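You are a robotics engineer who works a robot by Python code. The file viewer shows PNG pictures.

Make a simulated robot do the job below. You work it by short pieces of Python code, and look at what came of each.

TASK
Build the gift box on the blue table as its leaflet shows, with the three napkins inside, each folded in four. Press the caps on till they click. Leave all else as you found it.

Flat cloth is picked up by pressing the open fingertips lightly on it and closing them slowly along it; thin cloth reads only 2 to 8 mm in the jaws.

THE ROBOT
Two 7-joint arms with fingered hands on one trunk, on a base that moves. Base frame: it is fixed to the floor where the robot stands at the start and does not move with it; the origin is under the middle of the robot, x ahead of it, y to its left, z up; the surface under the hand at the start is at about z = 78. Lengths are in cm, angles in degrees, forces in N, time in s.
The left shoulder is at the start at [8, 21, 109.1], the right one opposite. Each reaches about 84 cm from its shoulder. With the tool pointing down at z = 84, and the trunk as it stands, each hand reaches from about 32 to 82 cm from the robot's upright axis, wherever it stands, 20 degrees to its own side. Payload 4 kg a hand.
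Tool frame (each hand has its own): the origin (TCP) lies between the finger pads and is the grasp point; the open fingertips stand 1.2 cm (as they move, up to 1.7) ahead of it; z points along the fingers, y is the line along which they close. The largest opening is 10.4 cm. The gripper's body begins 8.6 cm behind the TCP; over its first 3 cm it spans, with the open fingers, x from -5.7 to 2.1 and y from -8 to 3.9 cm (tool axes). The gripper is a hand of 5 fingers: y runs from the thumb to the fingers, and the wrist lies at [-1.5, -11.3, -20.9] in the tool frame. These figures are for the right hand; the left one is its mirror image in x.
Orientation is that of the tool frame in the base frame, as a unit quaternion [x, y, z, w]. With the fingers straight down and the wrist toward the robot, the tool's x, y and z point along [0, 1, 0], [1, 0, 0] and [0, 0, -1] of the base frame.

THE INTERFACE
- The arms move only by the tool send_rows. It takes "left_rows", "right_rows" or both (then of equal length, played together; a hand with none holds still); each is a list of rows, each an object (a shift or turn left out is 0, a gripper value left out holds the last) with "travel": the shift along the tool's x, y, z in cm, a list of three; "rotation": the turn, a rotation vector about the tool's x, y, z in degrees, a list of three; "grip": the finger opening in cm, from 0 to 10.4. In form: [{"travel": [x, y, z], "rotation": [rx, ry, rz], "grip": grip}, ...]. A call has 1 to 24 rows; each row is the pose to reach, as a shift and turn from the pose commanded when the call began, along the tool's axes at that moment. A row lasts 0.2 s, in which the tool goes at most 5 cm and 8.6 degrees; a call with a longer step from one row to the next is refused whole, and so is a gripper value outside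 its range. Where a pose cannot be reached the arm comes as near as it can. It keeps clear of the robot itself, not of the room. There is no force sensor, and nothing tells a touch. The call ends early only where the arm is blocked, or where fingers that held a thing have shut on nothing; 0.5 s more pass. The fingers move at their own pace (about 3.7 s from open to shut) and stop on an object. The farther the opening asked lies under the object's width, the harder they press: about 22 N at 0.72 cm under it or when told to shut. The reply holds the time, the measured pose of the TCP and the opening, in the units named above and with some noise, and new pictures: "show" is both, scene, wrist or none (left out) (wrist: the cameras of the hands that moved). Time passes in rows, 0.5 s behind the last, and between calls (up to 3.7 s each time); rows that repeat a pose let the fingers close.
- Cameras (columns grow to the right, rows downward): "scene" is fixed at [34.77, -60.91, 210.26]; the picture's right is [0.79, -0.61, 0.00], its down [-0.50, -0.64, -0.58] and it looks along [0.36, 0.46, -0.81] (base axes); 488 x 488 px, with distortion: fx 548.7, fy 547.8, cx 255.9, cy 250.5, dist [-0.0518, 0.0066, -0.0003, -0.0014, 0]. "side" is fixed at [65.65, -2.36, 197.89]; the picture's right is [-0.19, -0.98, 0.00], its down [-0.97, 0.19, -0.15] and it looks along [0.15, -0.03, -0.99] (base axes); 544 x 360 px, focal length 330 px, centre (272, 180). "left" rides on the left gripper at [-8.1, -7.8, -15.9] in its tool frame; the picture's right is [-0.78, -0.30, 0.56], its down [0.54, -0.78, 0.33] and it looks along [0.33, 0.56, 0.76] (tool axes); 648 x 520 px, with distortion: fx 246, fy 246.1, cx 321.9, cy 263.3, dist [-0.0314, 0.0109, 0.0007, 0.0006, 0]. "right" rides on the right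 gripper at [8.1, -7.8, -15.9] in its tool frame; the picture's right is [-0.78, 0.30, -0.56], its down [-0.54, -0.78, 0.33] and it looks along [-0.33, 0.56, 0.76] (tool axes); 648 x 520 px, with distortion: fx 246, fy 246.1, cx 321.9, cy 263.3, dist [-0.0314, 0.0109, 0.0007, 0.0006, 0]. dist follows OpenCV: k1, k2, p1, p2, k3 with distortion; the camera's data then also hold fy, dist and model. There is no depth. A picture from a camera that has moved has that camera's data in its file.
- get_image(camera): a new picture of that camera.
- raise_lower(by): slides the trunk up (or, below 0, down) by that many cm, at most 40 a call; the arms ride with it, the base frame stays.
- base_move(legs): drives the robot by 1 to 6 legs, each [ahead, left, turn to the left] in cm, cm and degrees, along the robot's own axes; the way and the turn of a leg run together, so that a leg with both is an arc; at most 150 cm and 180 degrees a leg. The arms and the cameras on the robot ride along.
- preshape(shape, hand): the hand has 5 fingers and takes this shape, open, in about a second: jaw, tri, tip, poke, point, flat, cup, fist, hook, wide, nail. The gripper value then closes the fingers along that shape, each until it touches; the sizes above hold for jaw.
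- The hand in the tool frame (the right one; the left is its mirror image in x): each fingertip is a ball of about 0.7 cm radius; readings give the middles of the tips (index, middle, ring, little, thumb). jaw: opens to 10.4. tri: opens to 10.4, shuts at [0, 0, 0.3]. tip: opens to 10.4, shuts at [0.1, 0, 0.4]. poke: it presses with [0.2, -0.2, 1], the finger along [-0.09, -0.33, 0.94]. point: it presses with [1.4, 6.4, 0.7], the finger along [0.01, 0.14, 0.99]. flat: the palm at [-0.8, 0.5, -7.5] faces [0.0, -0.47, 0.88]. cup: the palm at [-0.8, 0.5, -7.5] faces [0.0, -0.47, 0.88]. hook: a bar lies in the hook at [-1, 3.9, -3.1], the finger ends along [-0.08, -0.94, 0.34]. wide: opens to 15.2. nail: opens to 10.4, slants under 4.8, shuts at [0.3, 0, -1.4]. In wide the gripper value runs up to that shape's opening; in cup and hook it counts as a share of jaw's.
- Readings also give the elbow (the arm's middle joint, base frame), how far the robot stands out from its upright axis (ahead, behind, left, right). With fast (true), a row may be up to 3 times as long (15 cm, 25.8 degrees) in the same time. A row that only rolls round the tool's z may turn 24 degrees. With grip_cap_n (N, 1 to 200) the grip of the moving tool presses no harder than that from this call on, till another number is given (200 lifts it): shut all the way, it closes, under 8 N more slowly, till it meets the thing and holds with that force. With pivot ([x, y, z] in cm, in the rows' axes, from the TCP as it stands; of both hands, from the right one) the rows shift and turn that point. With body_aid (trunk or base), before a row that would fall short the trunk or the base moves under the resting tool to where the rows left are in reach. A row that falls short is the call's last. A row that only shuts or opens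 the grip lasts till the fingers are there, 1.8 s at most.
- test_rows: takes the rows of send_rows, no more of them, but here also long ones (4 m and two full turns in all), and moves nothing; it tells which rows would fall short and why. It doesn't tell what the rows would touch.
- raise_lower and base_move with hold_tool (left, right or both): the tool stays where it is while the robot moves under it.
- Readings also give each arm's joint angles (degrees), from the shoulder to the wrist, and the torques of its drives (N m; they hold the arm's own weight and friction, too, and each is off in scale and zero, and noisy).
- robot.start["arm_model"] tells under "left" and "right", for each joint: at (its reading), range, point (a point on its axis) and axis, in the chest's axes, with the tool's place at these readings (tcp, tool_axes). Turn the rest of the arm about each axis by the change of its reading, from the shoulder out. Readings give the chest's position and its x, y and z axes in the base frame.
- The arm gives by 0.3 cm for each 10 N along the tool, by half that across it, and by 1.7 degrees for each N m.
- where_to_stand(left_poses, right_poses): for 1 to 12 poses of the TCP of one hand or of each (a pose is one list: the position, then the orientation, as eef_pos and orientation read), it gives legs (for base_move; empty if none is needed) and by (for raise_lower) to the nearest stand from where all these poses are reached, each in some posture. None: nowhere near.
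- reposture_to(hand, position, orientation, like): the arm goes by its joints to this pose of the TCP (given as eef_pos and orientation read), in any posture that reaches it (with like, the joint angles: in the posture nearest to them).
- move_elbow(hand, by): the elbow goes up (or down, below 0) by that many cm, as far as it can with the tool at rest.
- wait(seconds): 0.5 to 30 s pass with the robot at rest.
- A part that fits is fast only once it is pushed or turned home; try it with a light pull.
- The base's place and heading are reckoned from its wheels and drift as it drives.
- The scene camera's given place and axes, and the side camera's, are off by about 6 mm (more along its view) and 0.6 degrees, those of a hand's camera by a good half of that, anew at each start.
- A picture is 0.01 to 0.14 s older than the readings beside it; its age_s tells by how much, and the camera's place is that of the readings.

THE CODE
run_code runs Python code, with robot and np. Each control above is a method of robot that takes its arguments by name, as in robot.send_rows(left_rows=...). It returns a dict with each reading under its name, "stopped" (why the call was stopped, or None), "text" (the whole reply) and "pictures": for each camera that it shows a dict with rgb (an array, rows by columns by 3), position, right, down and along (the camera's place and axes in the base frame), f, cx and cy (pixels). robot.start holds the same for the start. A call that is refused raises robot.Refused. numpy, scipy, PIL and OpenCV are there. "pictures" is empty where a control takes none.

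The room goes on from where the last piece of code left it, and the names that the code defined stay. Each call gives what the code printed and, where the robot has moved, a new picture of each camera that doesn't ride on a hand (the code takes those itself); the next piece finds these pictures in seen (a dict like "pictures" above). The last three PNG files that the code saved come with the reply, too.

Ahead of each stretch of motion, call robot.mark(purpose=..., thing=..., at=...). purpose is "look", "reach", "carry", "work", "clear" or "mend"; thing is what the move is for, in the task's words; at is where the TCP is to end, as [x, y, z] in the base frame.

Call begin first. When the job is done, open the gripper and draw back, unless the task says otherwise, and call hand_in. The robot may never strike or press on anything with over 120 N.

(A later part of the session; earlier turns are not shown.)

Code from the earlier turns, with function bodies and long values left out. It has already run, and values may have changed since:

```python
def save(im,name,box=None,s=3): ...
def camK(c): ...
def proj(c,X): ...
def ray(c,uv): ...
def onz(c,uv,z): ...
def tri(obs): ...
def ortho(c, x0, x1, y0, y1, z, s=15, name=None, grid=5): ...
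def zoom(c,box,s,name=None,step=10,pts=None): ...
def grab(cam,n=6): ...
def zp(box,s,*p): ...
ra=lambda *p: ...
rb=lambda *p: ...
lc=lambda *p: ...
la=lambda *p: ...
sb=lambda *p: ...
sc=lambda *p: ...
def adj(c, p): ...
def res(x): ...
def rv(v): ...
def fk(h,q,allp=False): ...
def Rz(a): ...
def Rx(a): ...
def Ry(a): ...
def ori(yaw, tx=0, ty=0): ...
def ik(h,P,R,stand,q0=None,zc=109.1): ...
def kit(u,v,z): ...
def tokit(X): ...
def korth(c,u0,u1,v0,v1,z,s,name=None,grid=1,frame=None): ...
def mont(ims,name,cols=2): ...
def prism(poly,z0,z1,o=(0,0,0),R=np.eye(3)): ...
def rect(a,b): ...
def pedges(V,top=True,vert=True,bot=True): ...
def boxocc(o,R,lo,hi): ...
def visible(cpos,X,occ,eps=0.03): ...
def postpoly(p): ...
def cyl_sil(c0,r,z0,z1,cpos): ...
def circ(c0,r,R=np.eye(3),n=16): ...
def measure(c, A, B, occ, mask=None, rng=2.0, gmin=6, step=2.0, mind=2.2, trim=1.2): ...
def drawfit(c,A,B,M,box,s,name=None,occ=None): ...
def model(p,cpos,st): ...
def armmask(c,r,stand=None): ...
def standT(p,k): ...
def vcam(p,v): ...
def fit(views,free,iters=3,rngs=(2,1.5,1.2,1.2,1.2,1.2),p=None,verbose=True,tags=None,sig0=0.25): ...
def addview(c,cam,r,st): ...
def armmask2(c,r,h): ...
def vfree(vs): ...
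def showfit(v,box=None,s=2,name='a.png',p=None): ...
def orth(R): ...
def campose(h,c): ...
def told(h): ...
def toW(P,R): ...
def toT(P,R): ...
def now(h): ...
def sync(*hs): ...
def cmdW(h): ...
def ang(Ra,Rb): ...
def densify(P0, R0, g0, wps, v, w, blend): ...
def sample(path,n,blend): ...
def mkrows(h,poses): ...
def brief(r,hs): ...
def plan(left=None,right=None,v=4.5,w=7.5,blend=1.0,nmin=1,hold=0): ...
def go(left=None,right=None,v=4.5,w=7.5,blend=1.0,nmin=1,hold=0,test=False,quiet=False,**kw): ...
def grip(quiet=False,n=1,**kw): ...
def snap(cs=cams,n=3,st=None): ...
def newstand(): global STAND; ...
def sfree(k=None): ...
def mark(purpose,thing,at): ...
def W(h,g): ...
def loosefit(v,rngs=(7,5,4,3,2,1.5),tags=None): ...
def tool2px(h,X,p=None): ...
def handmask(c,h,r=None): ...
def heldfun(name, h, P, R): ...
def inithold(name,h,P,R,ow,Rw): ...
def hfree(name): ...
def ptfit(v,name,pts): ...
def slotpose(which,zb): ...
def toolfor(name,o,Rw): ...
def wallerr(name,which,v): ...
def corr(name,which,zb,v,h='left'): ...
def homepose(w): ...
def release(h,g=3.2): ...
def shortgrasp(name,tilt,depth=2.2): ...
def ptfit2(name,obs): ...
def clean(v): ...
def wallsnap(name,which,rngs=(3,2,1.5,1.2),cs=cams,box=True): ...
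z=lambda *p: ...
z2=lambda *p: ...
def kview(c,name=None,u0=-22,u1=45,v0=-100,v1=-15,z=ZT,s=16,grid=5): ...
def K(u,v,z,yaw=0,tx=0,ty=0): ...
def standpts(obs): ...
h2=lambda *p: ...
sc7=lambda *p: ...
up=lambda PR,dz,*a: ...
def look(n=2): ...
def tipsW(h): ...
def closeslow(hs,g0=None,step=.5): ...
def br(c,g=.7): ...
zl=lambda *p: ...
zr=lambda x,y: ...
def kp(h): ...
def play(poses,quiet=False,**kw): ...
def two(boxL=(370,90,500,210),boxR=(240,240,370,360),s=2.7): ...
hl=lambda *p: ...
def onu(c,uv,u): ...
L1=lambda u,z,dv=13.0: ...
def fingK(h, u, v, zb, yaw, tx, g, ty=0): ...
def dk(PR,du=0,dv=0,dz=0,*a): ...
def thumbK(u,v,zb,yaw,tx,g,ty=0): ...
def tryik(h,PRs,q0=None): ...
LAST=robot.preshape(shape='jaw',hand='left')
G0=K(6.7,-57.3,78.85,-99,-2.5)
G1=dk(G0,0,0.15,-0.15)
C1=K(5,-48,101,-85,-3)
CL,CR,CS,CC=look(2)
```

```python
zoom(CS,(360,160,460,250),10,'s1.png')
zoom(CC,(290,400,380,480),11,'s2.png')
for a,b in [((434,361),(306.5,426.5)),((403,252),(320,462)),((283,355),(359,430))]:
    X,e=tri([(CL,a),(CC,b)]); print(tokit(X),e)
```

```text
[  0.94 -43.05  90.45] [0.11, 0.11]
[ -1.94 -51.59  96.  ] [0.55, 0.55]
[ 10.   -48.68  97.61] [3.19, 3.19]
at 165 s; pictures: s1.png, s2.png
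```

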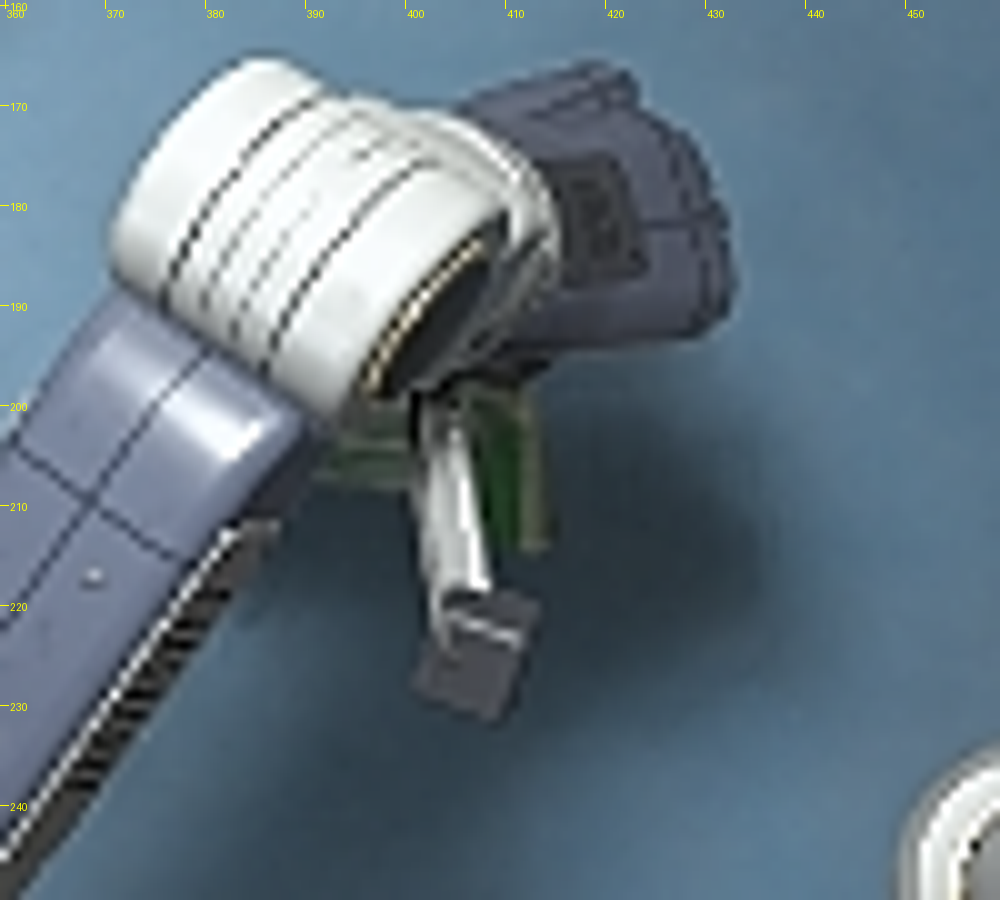

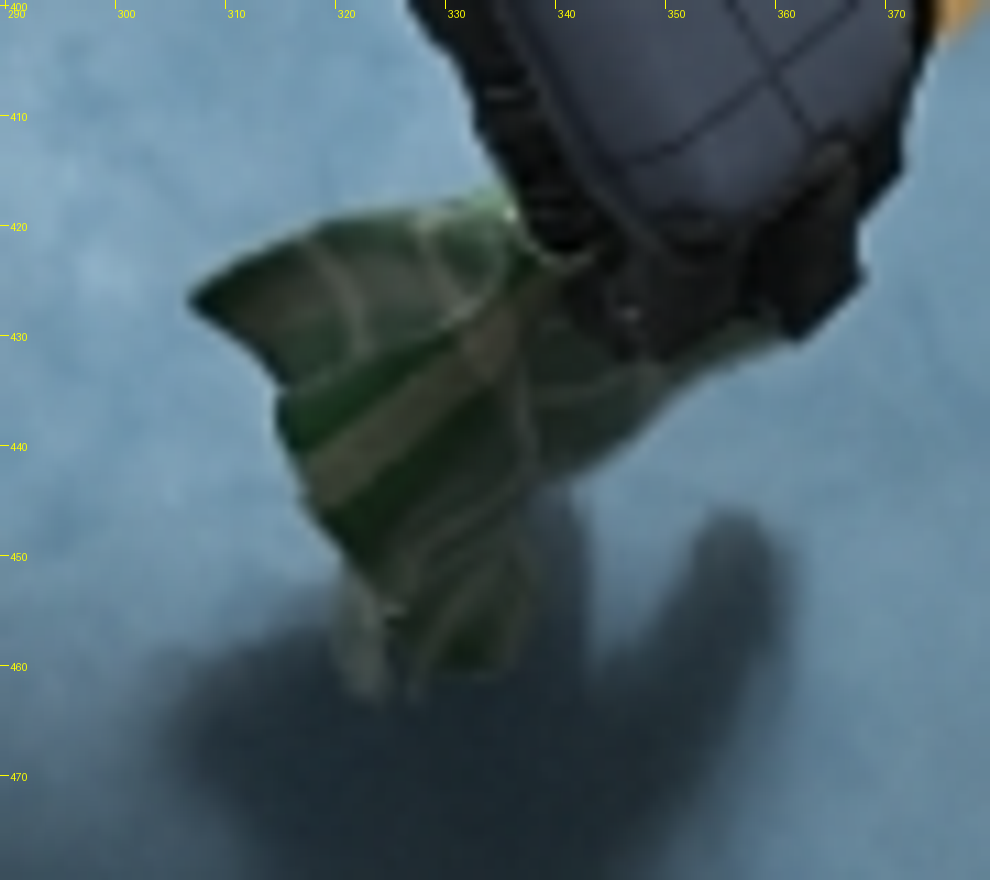

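```python
path=[K(2,-40,101,-40,-3),K(0,-32,100,10,-3),K(0,-25,99,55,-3),K(0,-19,98,90,0),K(0,-12,94,90,0),K(0,-4,89,90,5),K(0,3,85.5,90,10),K(0,7,83.2,90,10)]
tryik('left',path)
print()
path=[K(0,-35,102,-55,-3),K(-10,-20,104,-20,-3),K(-15,0,98,0,0),K(-8,0,92,0,0),K(0,0,86,0,5),K(6,0,83,0,10)]
tryik('left',path)
print(tokit(np.array([LAST['left_elbow']])), tokit(np.array(LAST['chest position'])))
```

```text
[  2. -40. 101.] (array([ 60.52,  87.26, -60.66, 103.87,  92.24, -79.25,   3.55]), np.float64(0.00024673372095992486), np.float64(35.751296228708696), array([ 44.22,  -5.14, 106.83]))
[  0. -32. 100.] (array([ 70.17,  94.71, -65.27, 117.44,  72.18, -87.88,  55.82]), np.float64(0.00048693491156769997), np.float64(27.120957198246856), array([ 39.64,  -2.83, 110.86]))
[ -0. -25.  99.] (array([  65.74,  106.79,  -78.22,  110.5 ,   70.21, -101.58,   96.5 ]), np.float64(0.0009228012085913862), np.float64(13.418511393554581), array([ 41.08,  -4.69, 117.51]))
[ -0. -19.  98.] (array([  61.47,  111.68,  -89.75,   94.17,   79.6 , -107.86,  117.71]), np.float64(0.0010817921196895031), np.float64(7.141932300645635), array([ 42.41,  -6.46, 120.31]))
[ -0. -12.  94.] (array([  68.52,  104.53,  -92.61,   91.11,   70.  , -100.78,  109.42]), np.float64(0.0007195002186149024), np.float64(14.218740604272071), array([ 39.84,  -3.94, 116.84]))
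[-0. -4. 89.] (array([ 74.4 ,  94.49, -92.21,  79.75,  63.04, -91.74,  95.12]), np.float64(0.0004195003994985937), np.float64(23.257355191555746), array([ 37.36,  -2.1 , 111.65]))
[ 0.   3.  85.5] (array([ 74.61,  86.28, -86.67,  62.97,  58.76, -85.98,  78.87]), np.float64(0.0003329283668794402), np.float64(29.019544211550254), array([ 37.28,  -2.04, 107.16]))
[ 0.   7.  83.2] (array([ 72.37,  80.67, -79.84,  52.7 ,  51.13, -82.99,  70.31]), np.float64(0.0003159153184968615), np.float64(32.009163722666386), array([ 38.28,  -2.76, 104.01]))

[  0. -35. 102.] (array([ 67.  ,  86.52, -58.14,  96.76, 106.75, -85.31, -21.9 ]), np.float64(0.0003408276562963667), np.float64(29.69191406555879), array([ 41.25,  -3.61, 106.36]))
[-10. -20. 104.] (array([ 93.39,  78.45, -42.26, 107.04,  98.8 , -99.3 ,  -6.93]), np.float64(0.0007888003298411175), np.float64(13.607915191832774), array([ 28.2 ,  -1.66, 101.74]))
[-15.  -0.  98.] (array([  97.98,   68.59,  -35.7 ,   83.21,   75.26, -104.84,  -29.72]), np.float64(0.0008922440652202221), np.float64(9.015133110747698), array([26.16, -3.53, 96.73]))
[-8. -0. 92.] (array([ 88.43,  61.76, -37.23,  79.37,  64.9 , -96.71, -31.22]), np.float64(0.000595004007691586), np.float64(18.28664925406983), array([30.49, -5.12, 93.6 ]))
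[ 0.  0. 86.] (array([ 77.93,  64.35, -46.46,  65.18,  61.59, -85.04, -29.83]), np.float64(0.0003311752998503791), np.float64(29.072271744906004), array([35.13, -5.06, 94.99]))
[ 6.  0. 83.] (array([ 66.91,  71.67, -54.62,  46.85,  65.26, -77.33, -29.8 ]), np.float64(0.00017788943272390408), np.float64(37.66994598127248), array([40.54, -5.21, 98.7 ]))
[[-14.83 -17.83 109.  ]] [-44.52 -59.3  108.3 ]
at 165 s; pictures: none, as the robot has not moved
```

```python
wps=[K(2,-40,101,-35,-3)+(0,),K(0.5,-32,100,15,-3)+(0,),K(0,-24,99,60,-2)+(0,),K(0,-18,97.5,85,0)+(0,2.5),K(0,-12,94,90,0)+(0,2),K(0,-5,90.5,90,2)+(0,2)]
o=go(left=wps,test=True,w=8.2)
if 'every row' in o['text']:
    mark('carry','green napkin',kit(0,6,83))
    r=go(left=wps,w=8.2)
    CL,CR,CS,CC=look(2)
    zoom(CL,(160,130,520,480),3,'s1.png')
    zoom(CC,(120,220,320,400),5,'s2.png')
    kview(CS,'s3.png',-16,16,-26,16,84,25,2)
```

```text
29 rows; every row is in reach
left fingertips at the last pose, as now bent (base frame): [[69.7, 0.2, 90.3], [67.9, 0.2, 90.3], [66.3, -0.2, 90.7], [64.7, 0.2, 91.9], [69.2, -1.2, 90.8]]
t=174.4 stopped=None
 left: uvz=[ 0.24 -4.98 90.58] err=[0.24 0.02 0.08] open=0.63 q=[74, 99, -92, 84, 64, -94, 99]
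at 175 s; pictures: scene, side, s1.png, s2.png, s3.png
```

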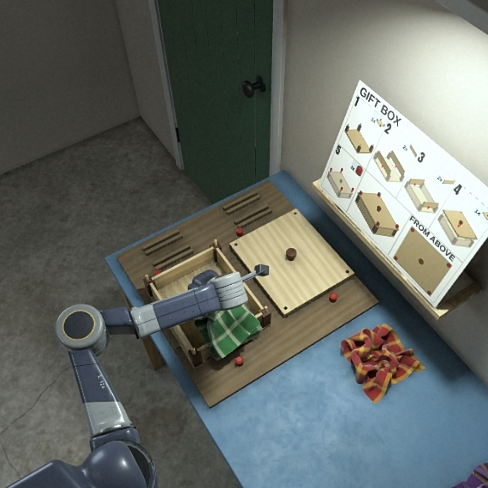

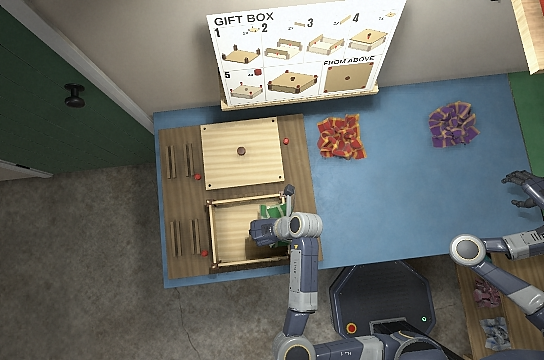

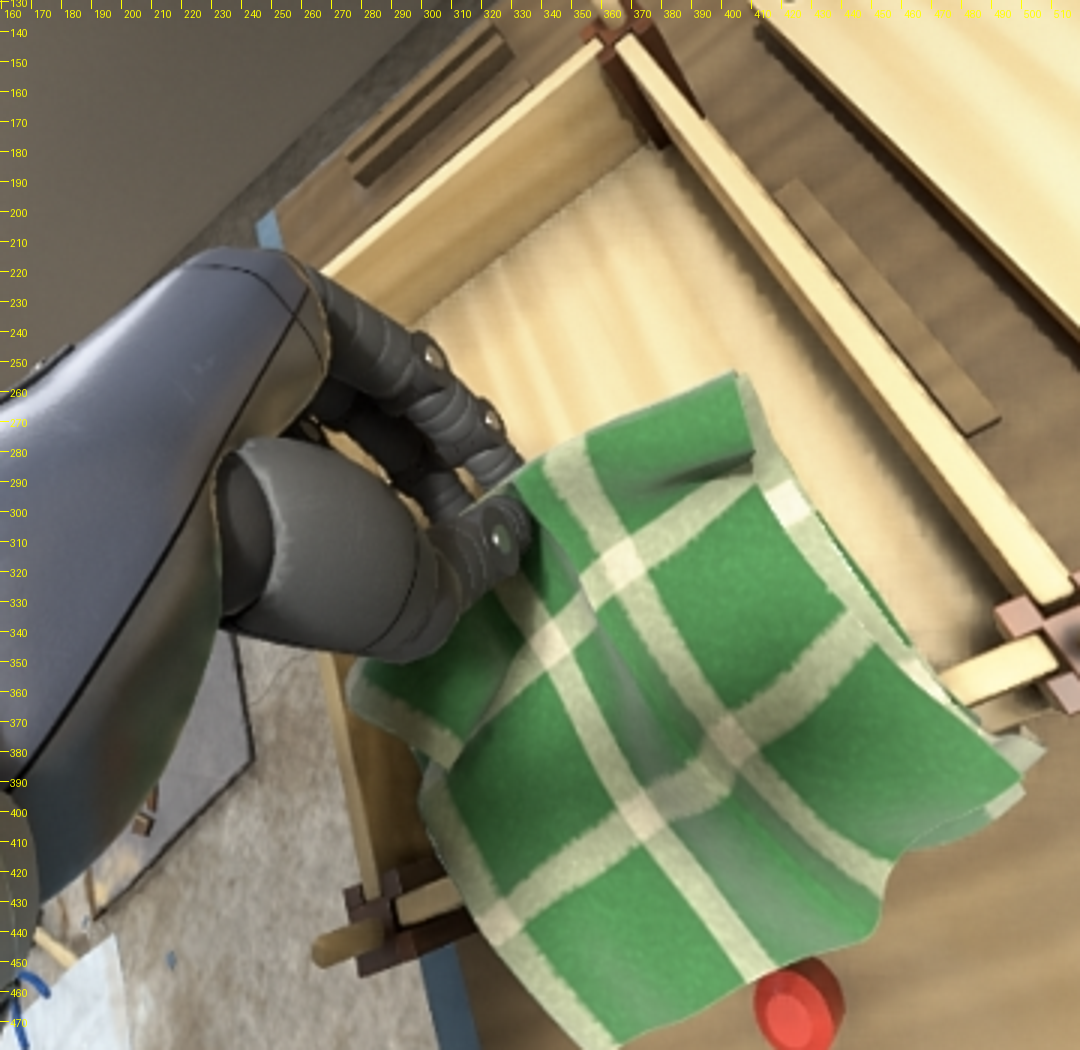

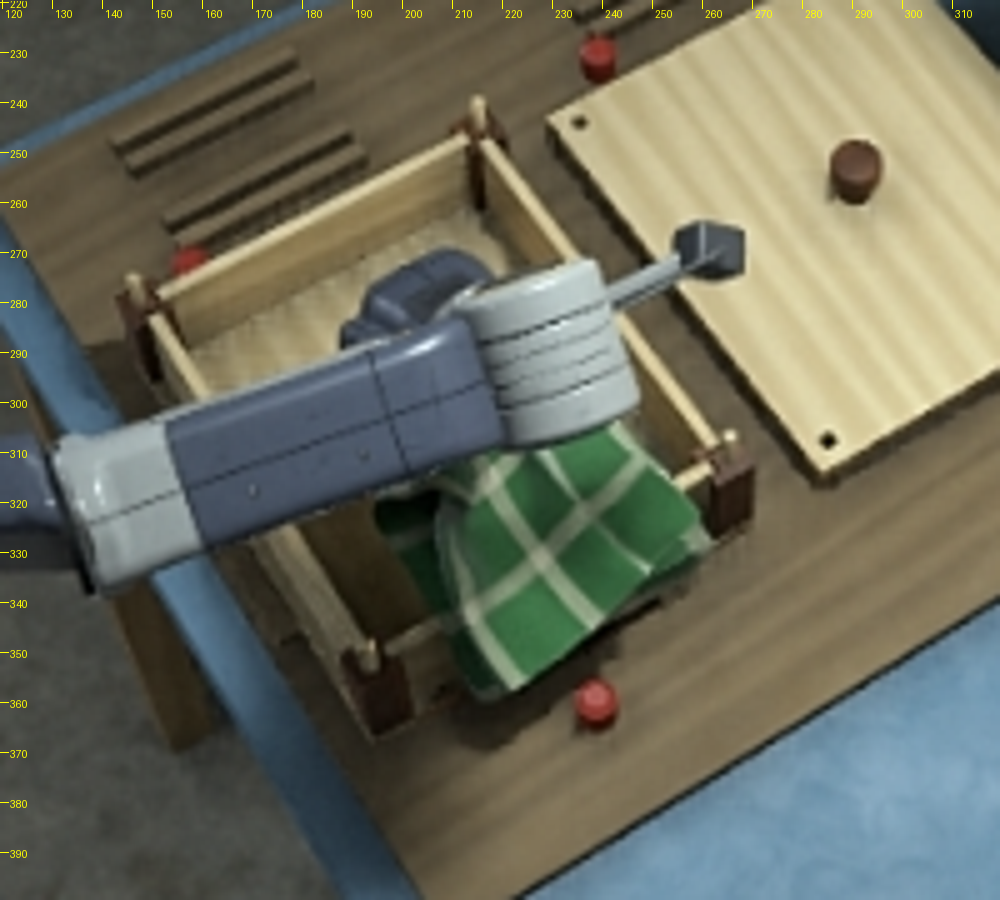

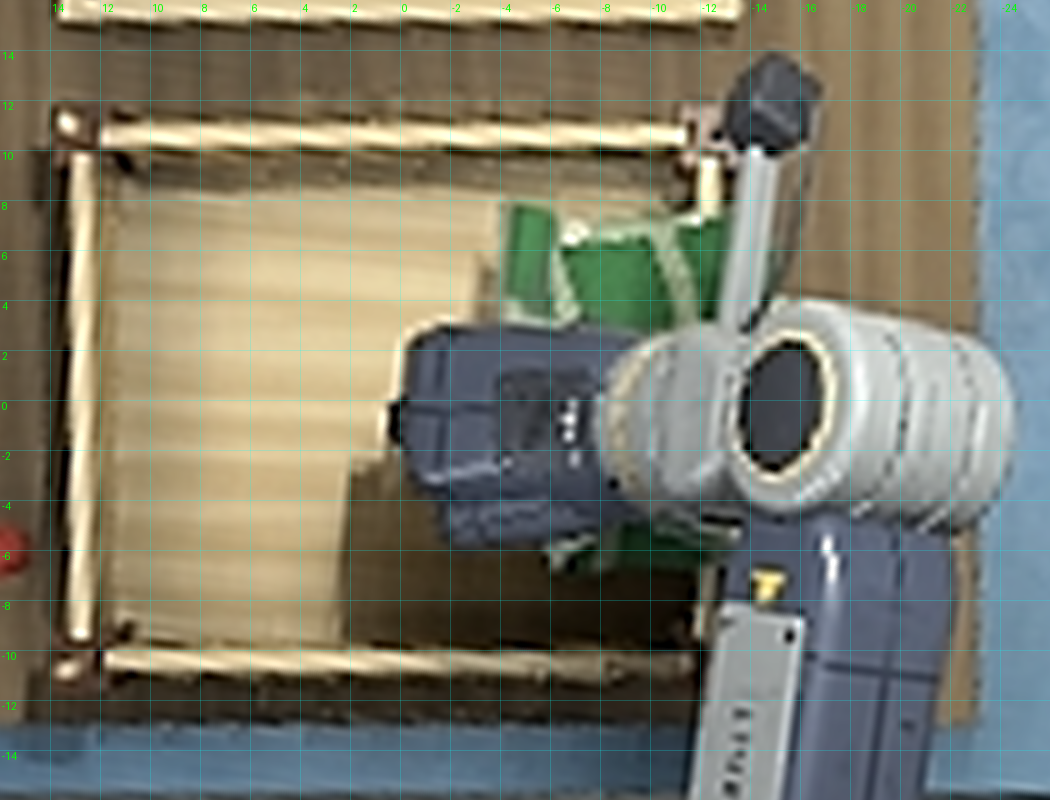

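```python
wps=[K(-0.4,0,88.3,90,4)+(0,1.8),K(-0.5,4,85.8,90,5)+(0,1.5),K(-0.5,6.1,82.8,90,5)+(0,1.2)]
r=go(left=wps)
CL,CR,CS,CC=look(2)
zoom(CL,(160,130,600,520),2.6,'s1.png')
zoom(CC,(120,220,320,400),5,'s2.png')
```

```text
t=177.0 stopped=None
 left: uvz=[-0.3   6.22 82.86] err=[0.2  0.12 0.06] open=0.63 q=[76, 89, -97, 63, 60, -77, 82]
at 177 s; pictures: scene, side, s1.png, s2.png
```

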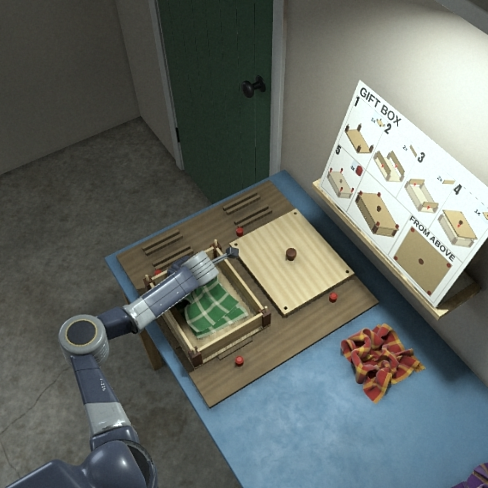

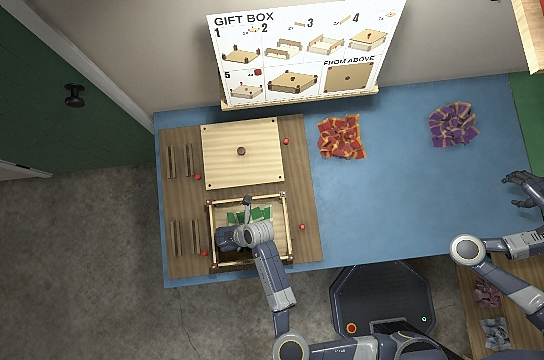

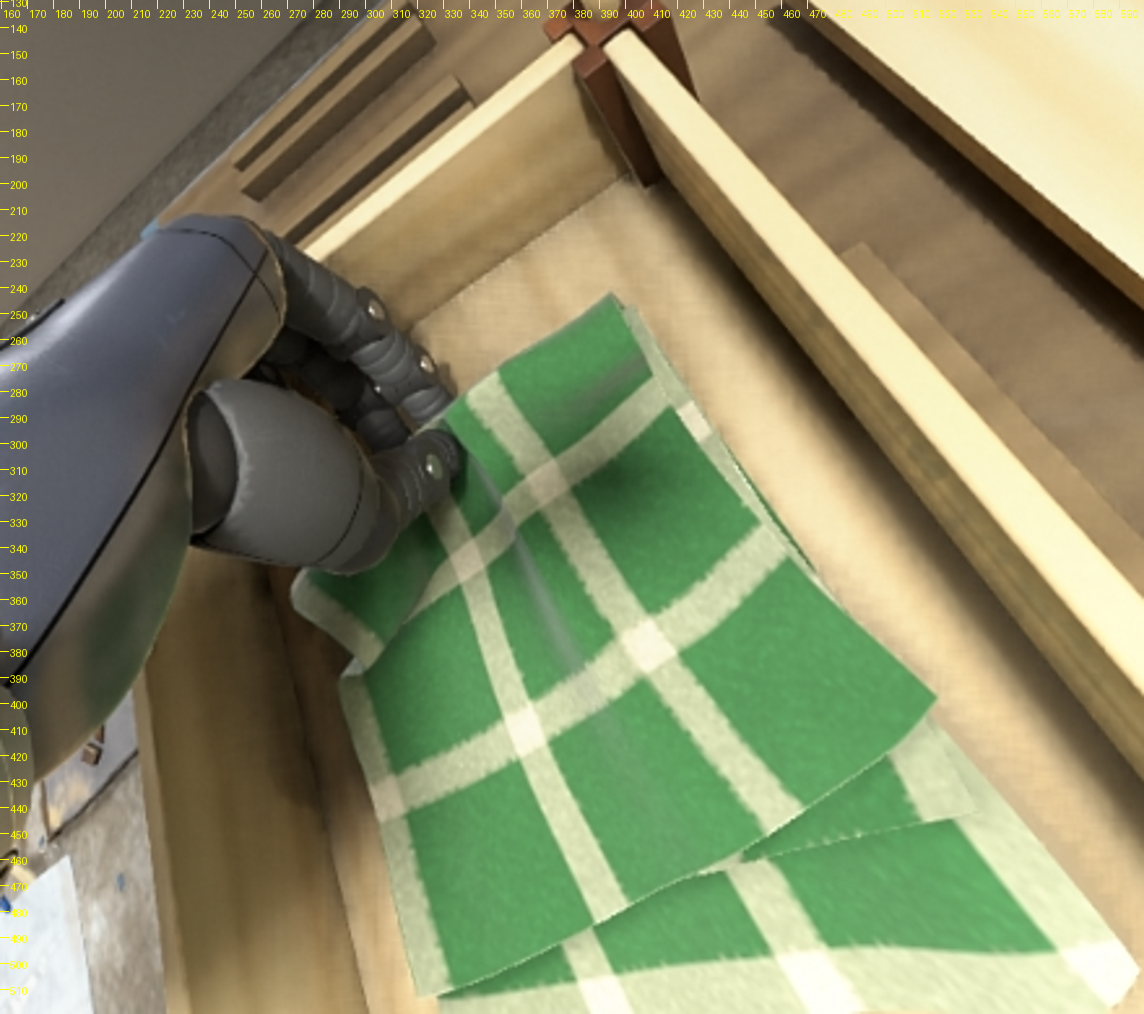

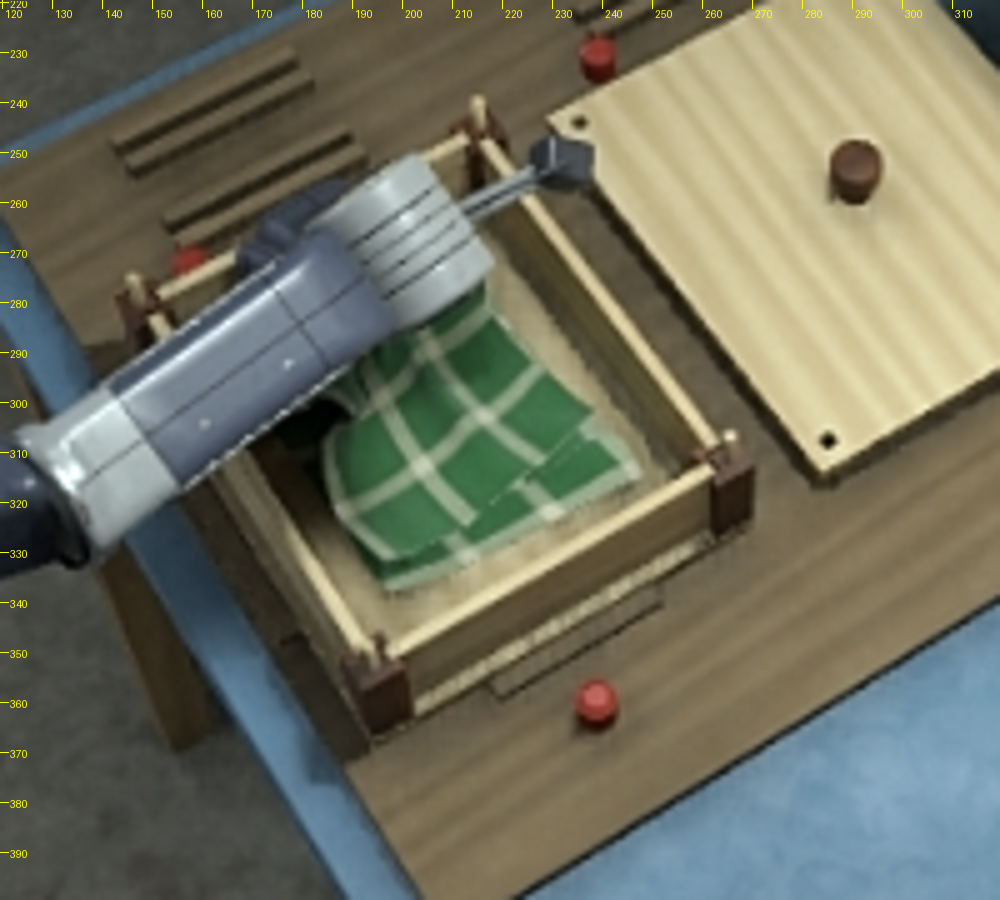

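```python
for p in [(520,398),(535,443),(597,503),(320,513),(396,243)]: print(p,tokit(onz(CL,p,80.9)))
mont([kview(c,None,-12,12,-14,14,80.9,30,1) for c in (CL,CC)],'s3.png',2)
```

```text
(520, 398) [ 7.73 -3.66 80.9 ]
(535, 443) [ 7.08 -5.64 80.9 ]
(597, 503) [ 7.85 -8.12 80.9 ]
(320, 513) [-7.78 -6.27 80.9 ]
(396, 243) [ 6.61  8.41 80.9 ]
at 177 s; pictures: s3.png
```

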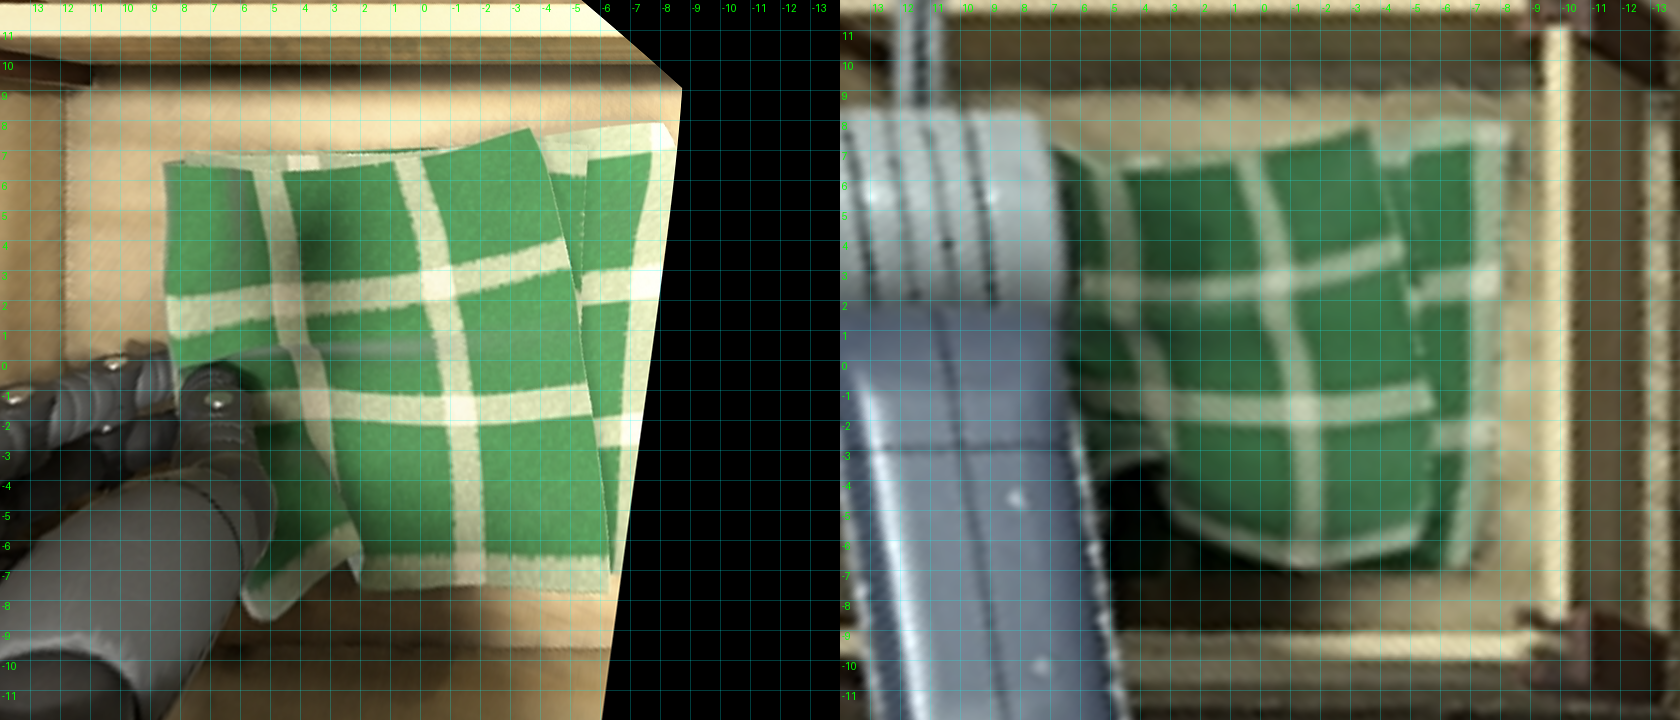

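```python
E=cmdW('left')
mark('clear','green napkin',up(E,6)[0])
r=play({'left':[toT(*dk(E,0,-.3*f,-.3*f))+(g,) for f,g in ((.5,1.2),(1,2.0),(1,2.6),(1,2.6))]})
r=go(left=[dk(E,0,-.6,2,2.6,1.0),dk(E,0,-2,6,2.6,2)])
CL,CR,CS,CC=look(2)
zoom(CL,(160,130,600,520),2.6,'s1.png')
mont([kview(c,None,-12,12,-14,14,80.9,30,1) for c in (CL,CC)],'s3.png',2)
```

```text
t=178.3 stopped=None
 left: uvz=[-0.24  5.88 82.61] err=[0.26 0.08 0.11] open=2.59 q=[76, 90, -98, 64, 60, -77, 84]
t=179.9 stopped=None
 left: uvz=[-0.29  4.15 88.92] err=[0.21 0.05 0.12] open=2.59 q=[77, 96, -94, 68, 65, -84, 82]
at 180 s; pictures: scene, side, s1.png, s3.png
```

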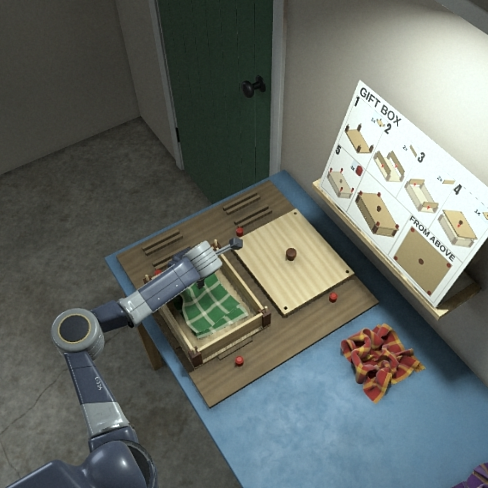

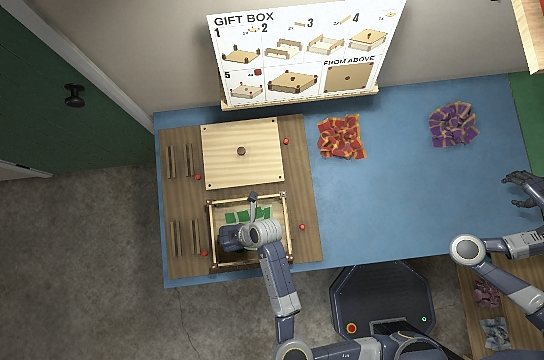

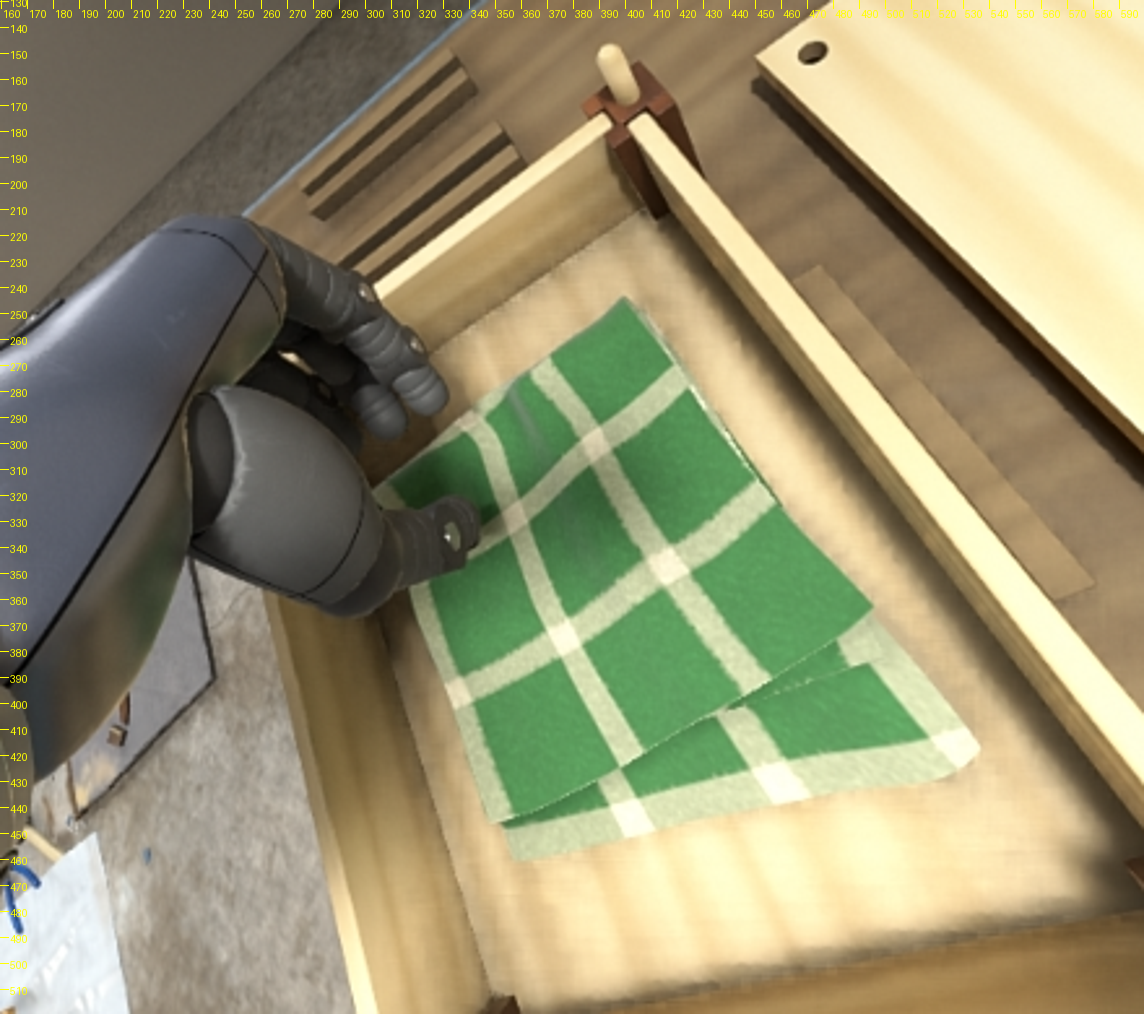

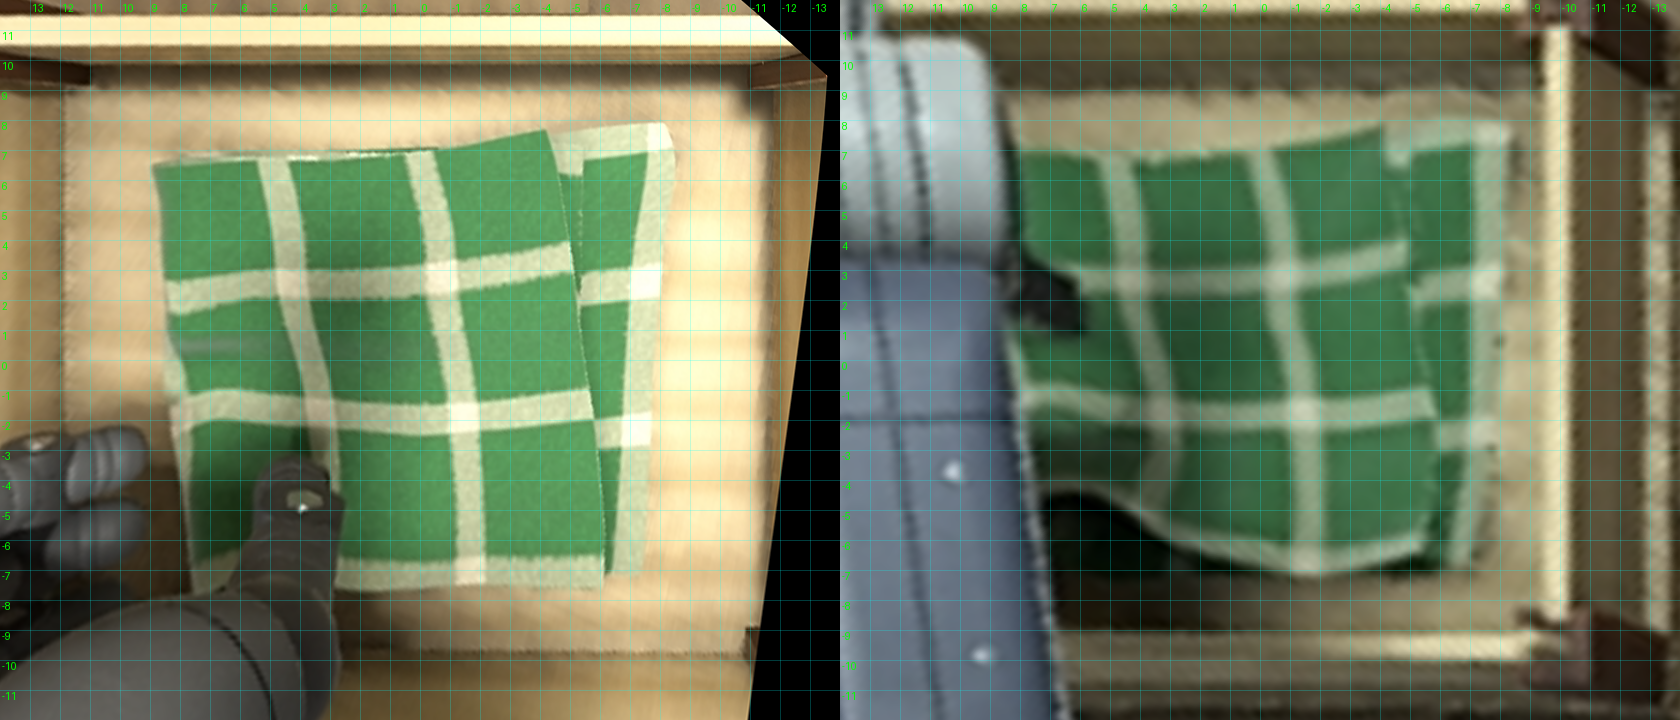

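```python
CL,CR,CS,CC=look(6)
mont([kview(c,None,17,42,-50,-24,79,34,2) for c in (CS,CC)],'s3.png',2)
zoom(CC,(330,310,440,410),10,'s2.png')
```

```text
at 180 s; pictures: s3.png, s2.png
```

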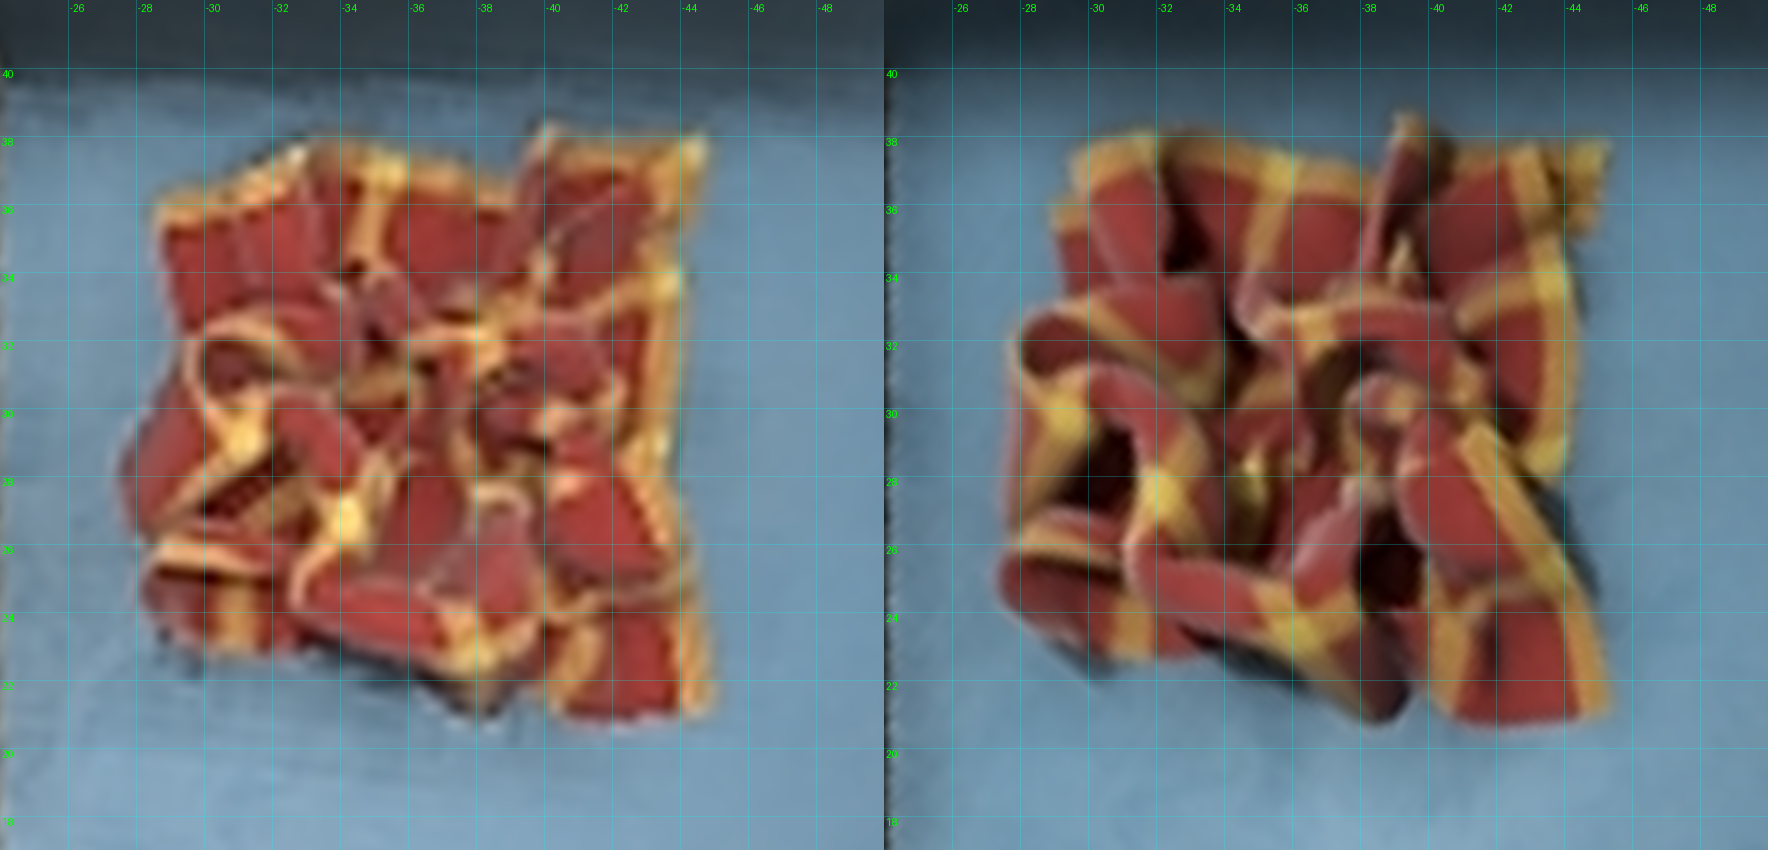

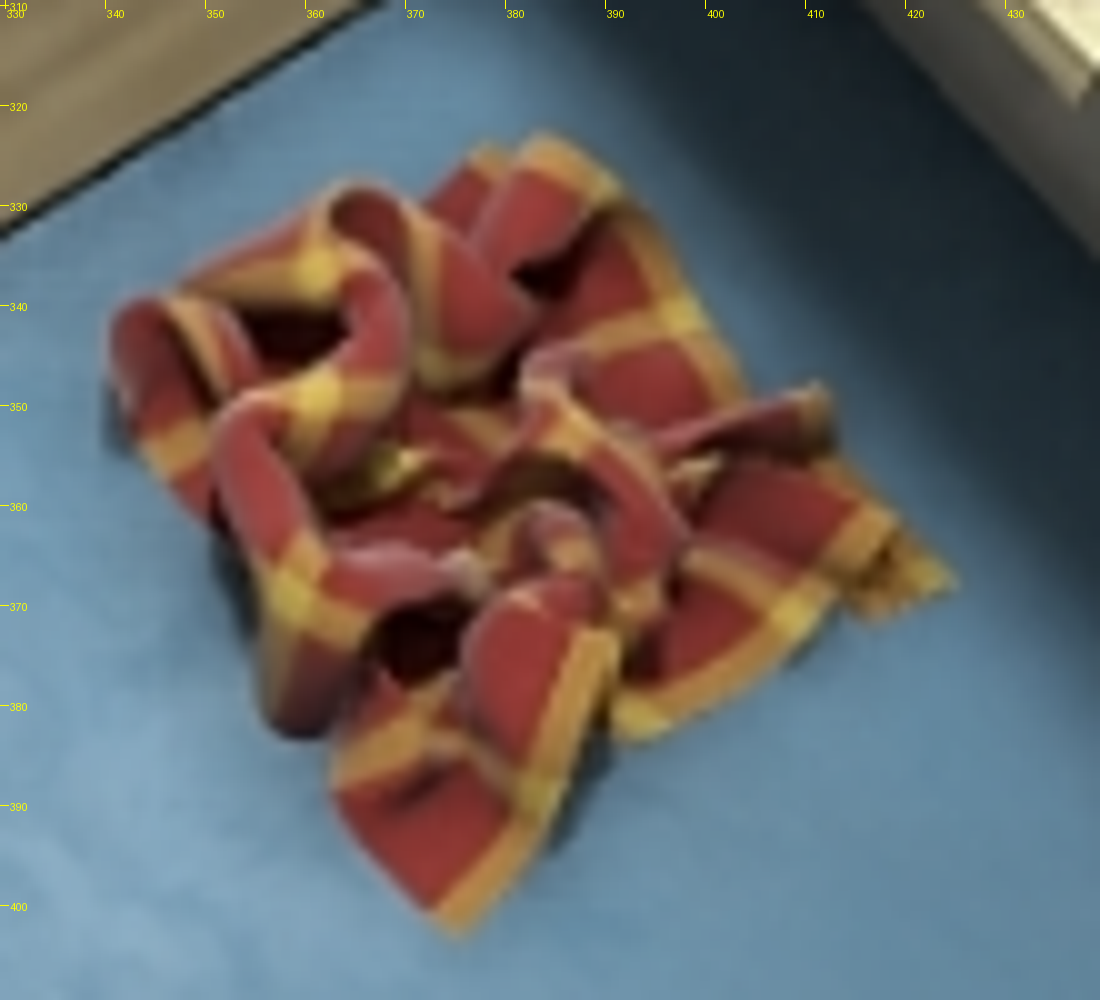

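```python
HL=K(12,-26,89,-20,-10); HR=K(21.6,-43.6,84,12,-8)
lw=[K(0,-2,95,75,0)+(3,),K(2,-12,97,35,-5)+(3.5,),K(8,-22,94,-5,-8)+(3.5,),HL+(3.5,)]
rw=[K(10,-65,90,15,-8)+(4.5,),HR+(3.5,)]
o=go(left=lw,right=rw,test=True,w=8.2)
if 'every row' in o['text']:
    mark('reach','red napkin',HR[0])
    r=go(left=lw,right=rw,w=8.2)
    CL,CR,CS,CC=look(3)
    zoom(CL,(240,120,520,360),4,'s1.png')
    zoom(CR,(140,100,420,360),4,'s2.png')
    mont([kview(c,None,17,42,-50,-24,78.3,34,2) for c in (CL,CR)],'s3.png',2)
```

```text
14 rows; every row is in reach
left fingertips at the last pose, as now bent (base frame): [[80.6, -24.4, 89.2], [81.3, -22.9, 89.2], [82.0, -21.4, 89.6], [82.7, -20.1, 90.8], [77.2, -22.1, 88.6]]
right fingertips at the last pose, as now bent (base frame): [[90.5, -40.5, 84.1], [90.7, -42.2, 84.1], [91.0, -43.8, 84.5], [91.0, -45.2, 85.6], [83.3, -42.0, 83.2]]
t=184.1 stopped=None
 left: uvz=[ 12.11 -25.91  89.08] err=[0.11 0.09 0.08] open=3.37 q=[72, 83, -84, 90, 86, -49, -4]
 right: uvz=[ 21.54 -43.53  83.98] err=[-0.06  0.07 -0.02] open=3.63 q=[-53, 74, 60, 40, -63, -51, 8]
at 184 s; pictures: scene, side, s1.png, s2.png, s3.png
```

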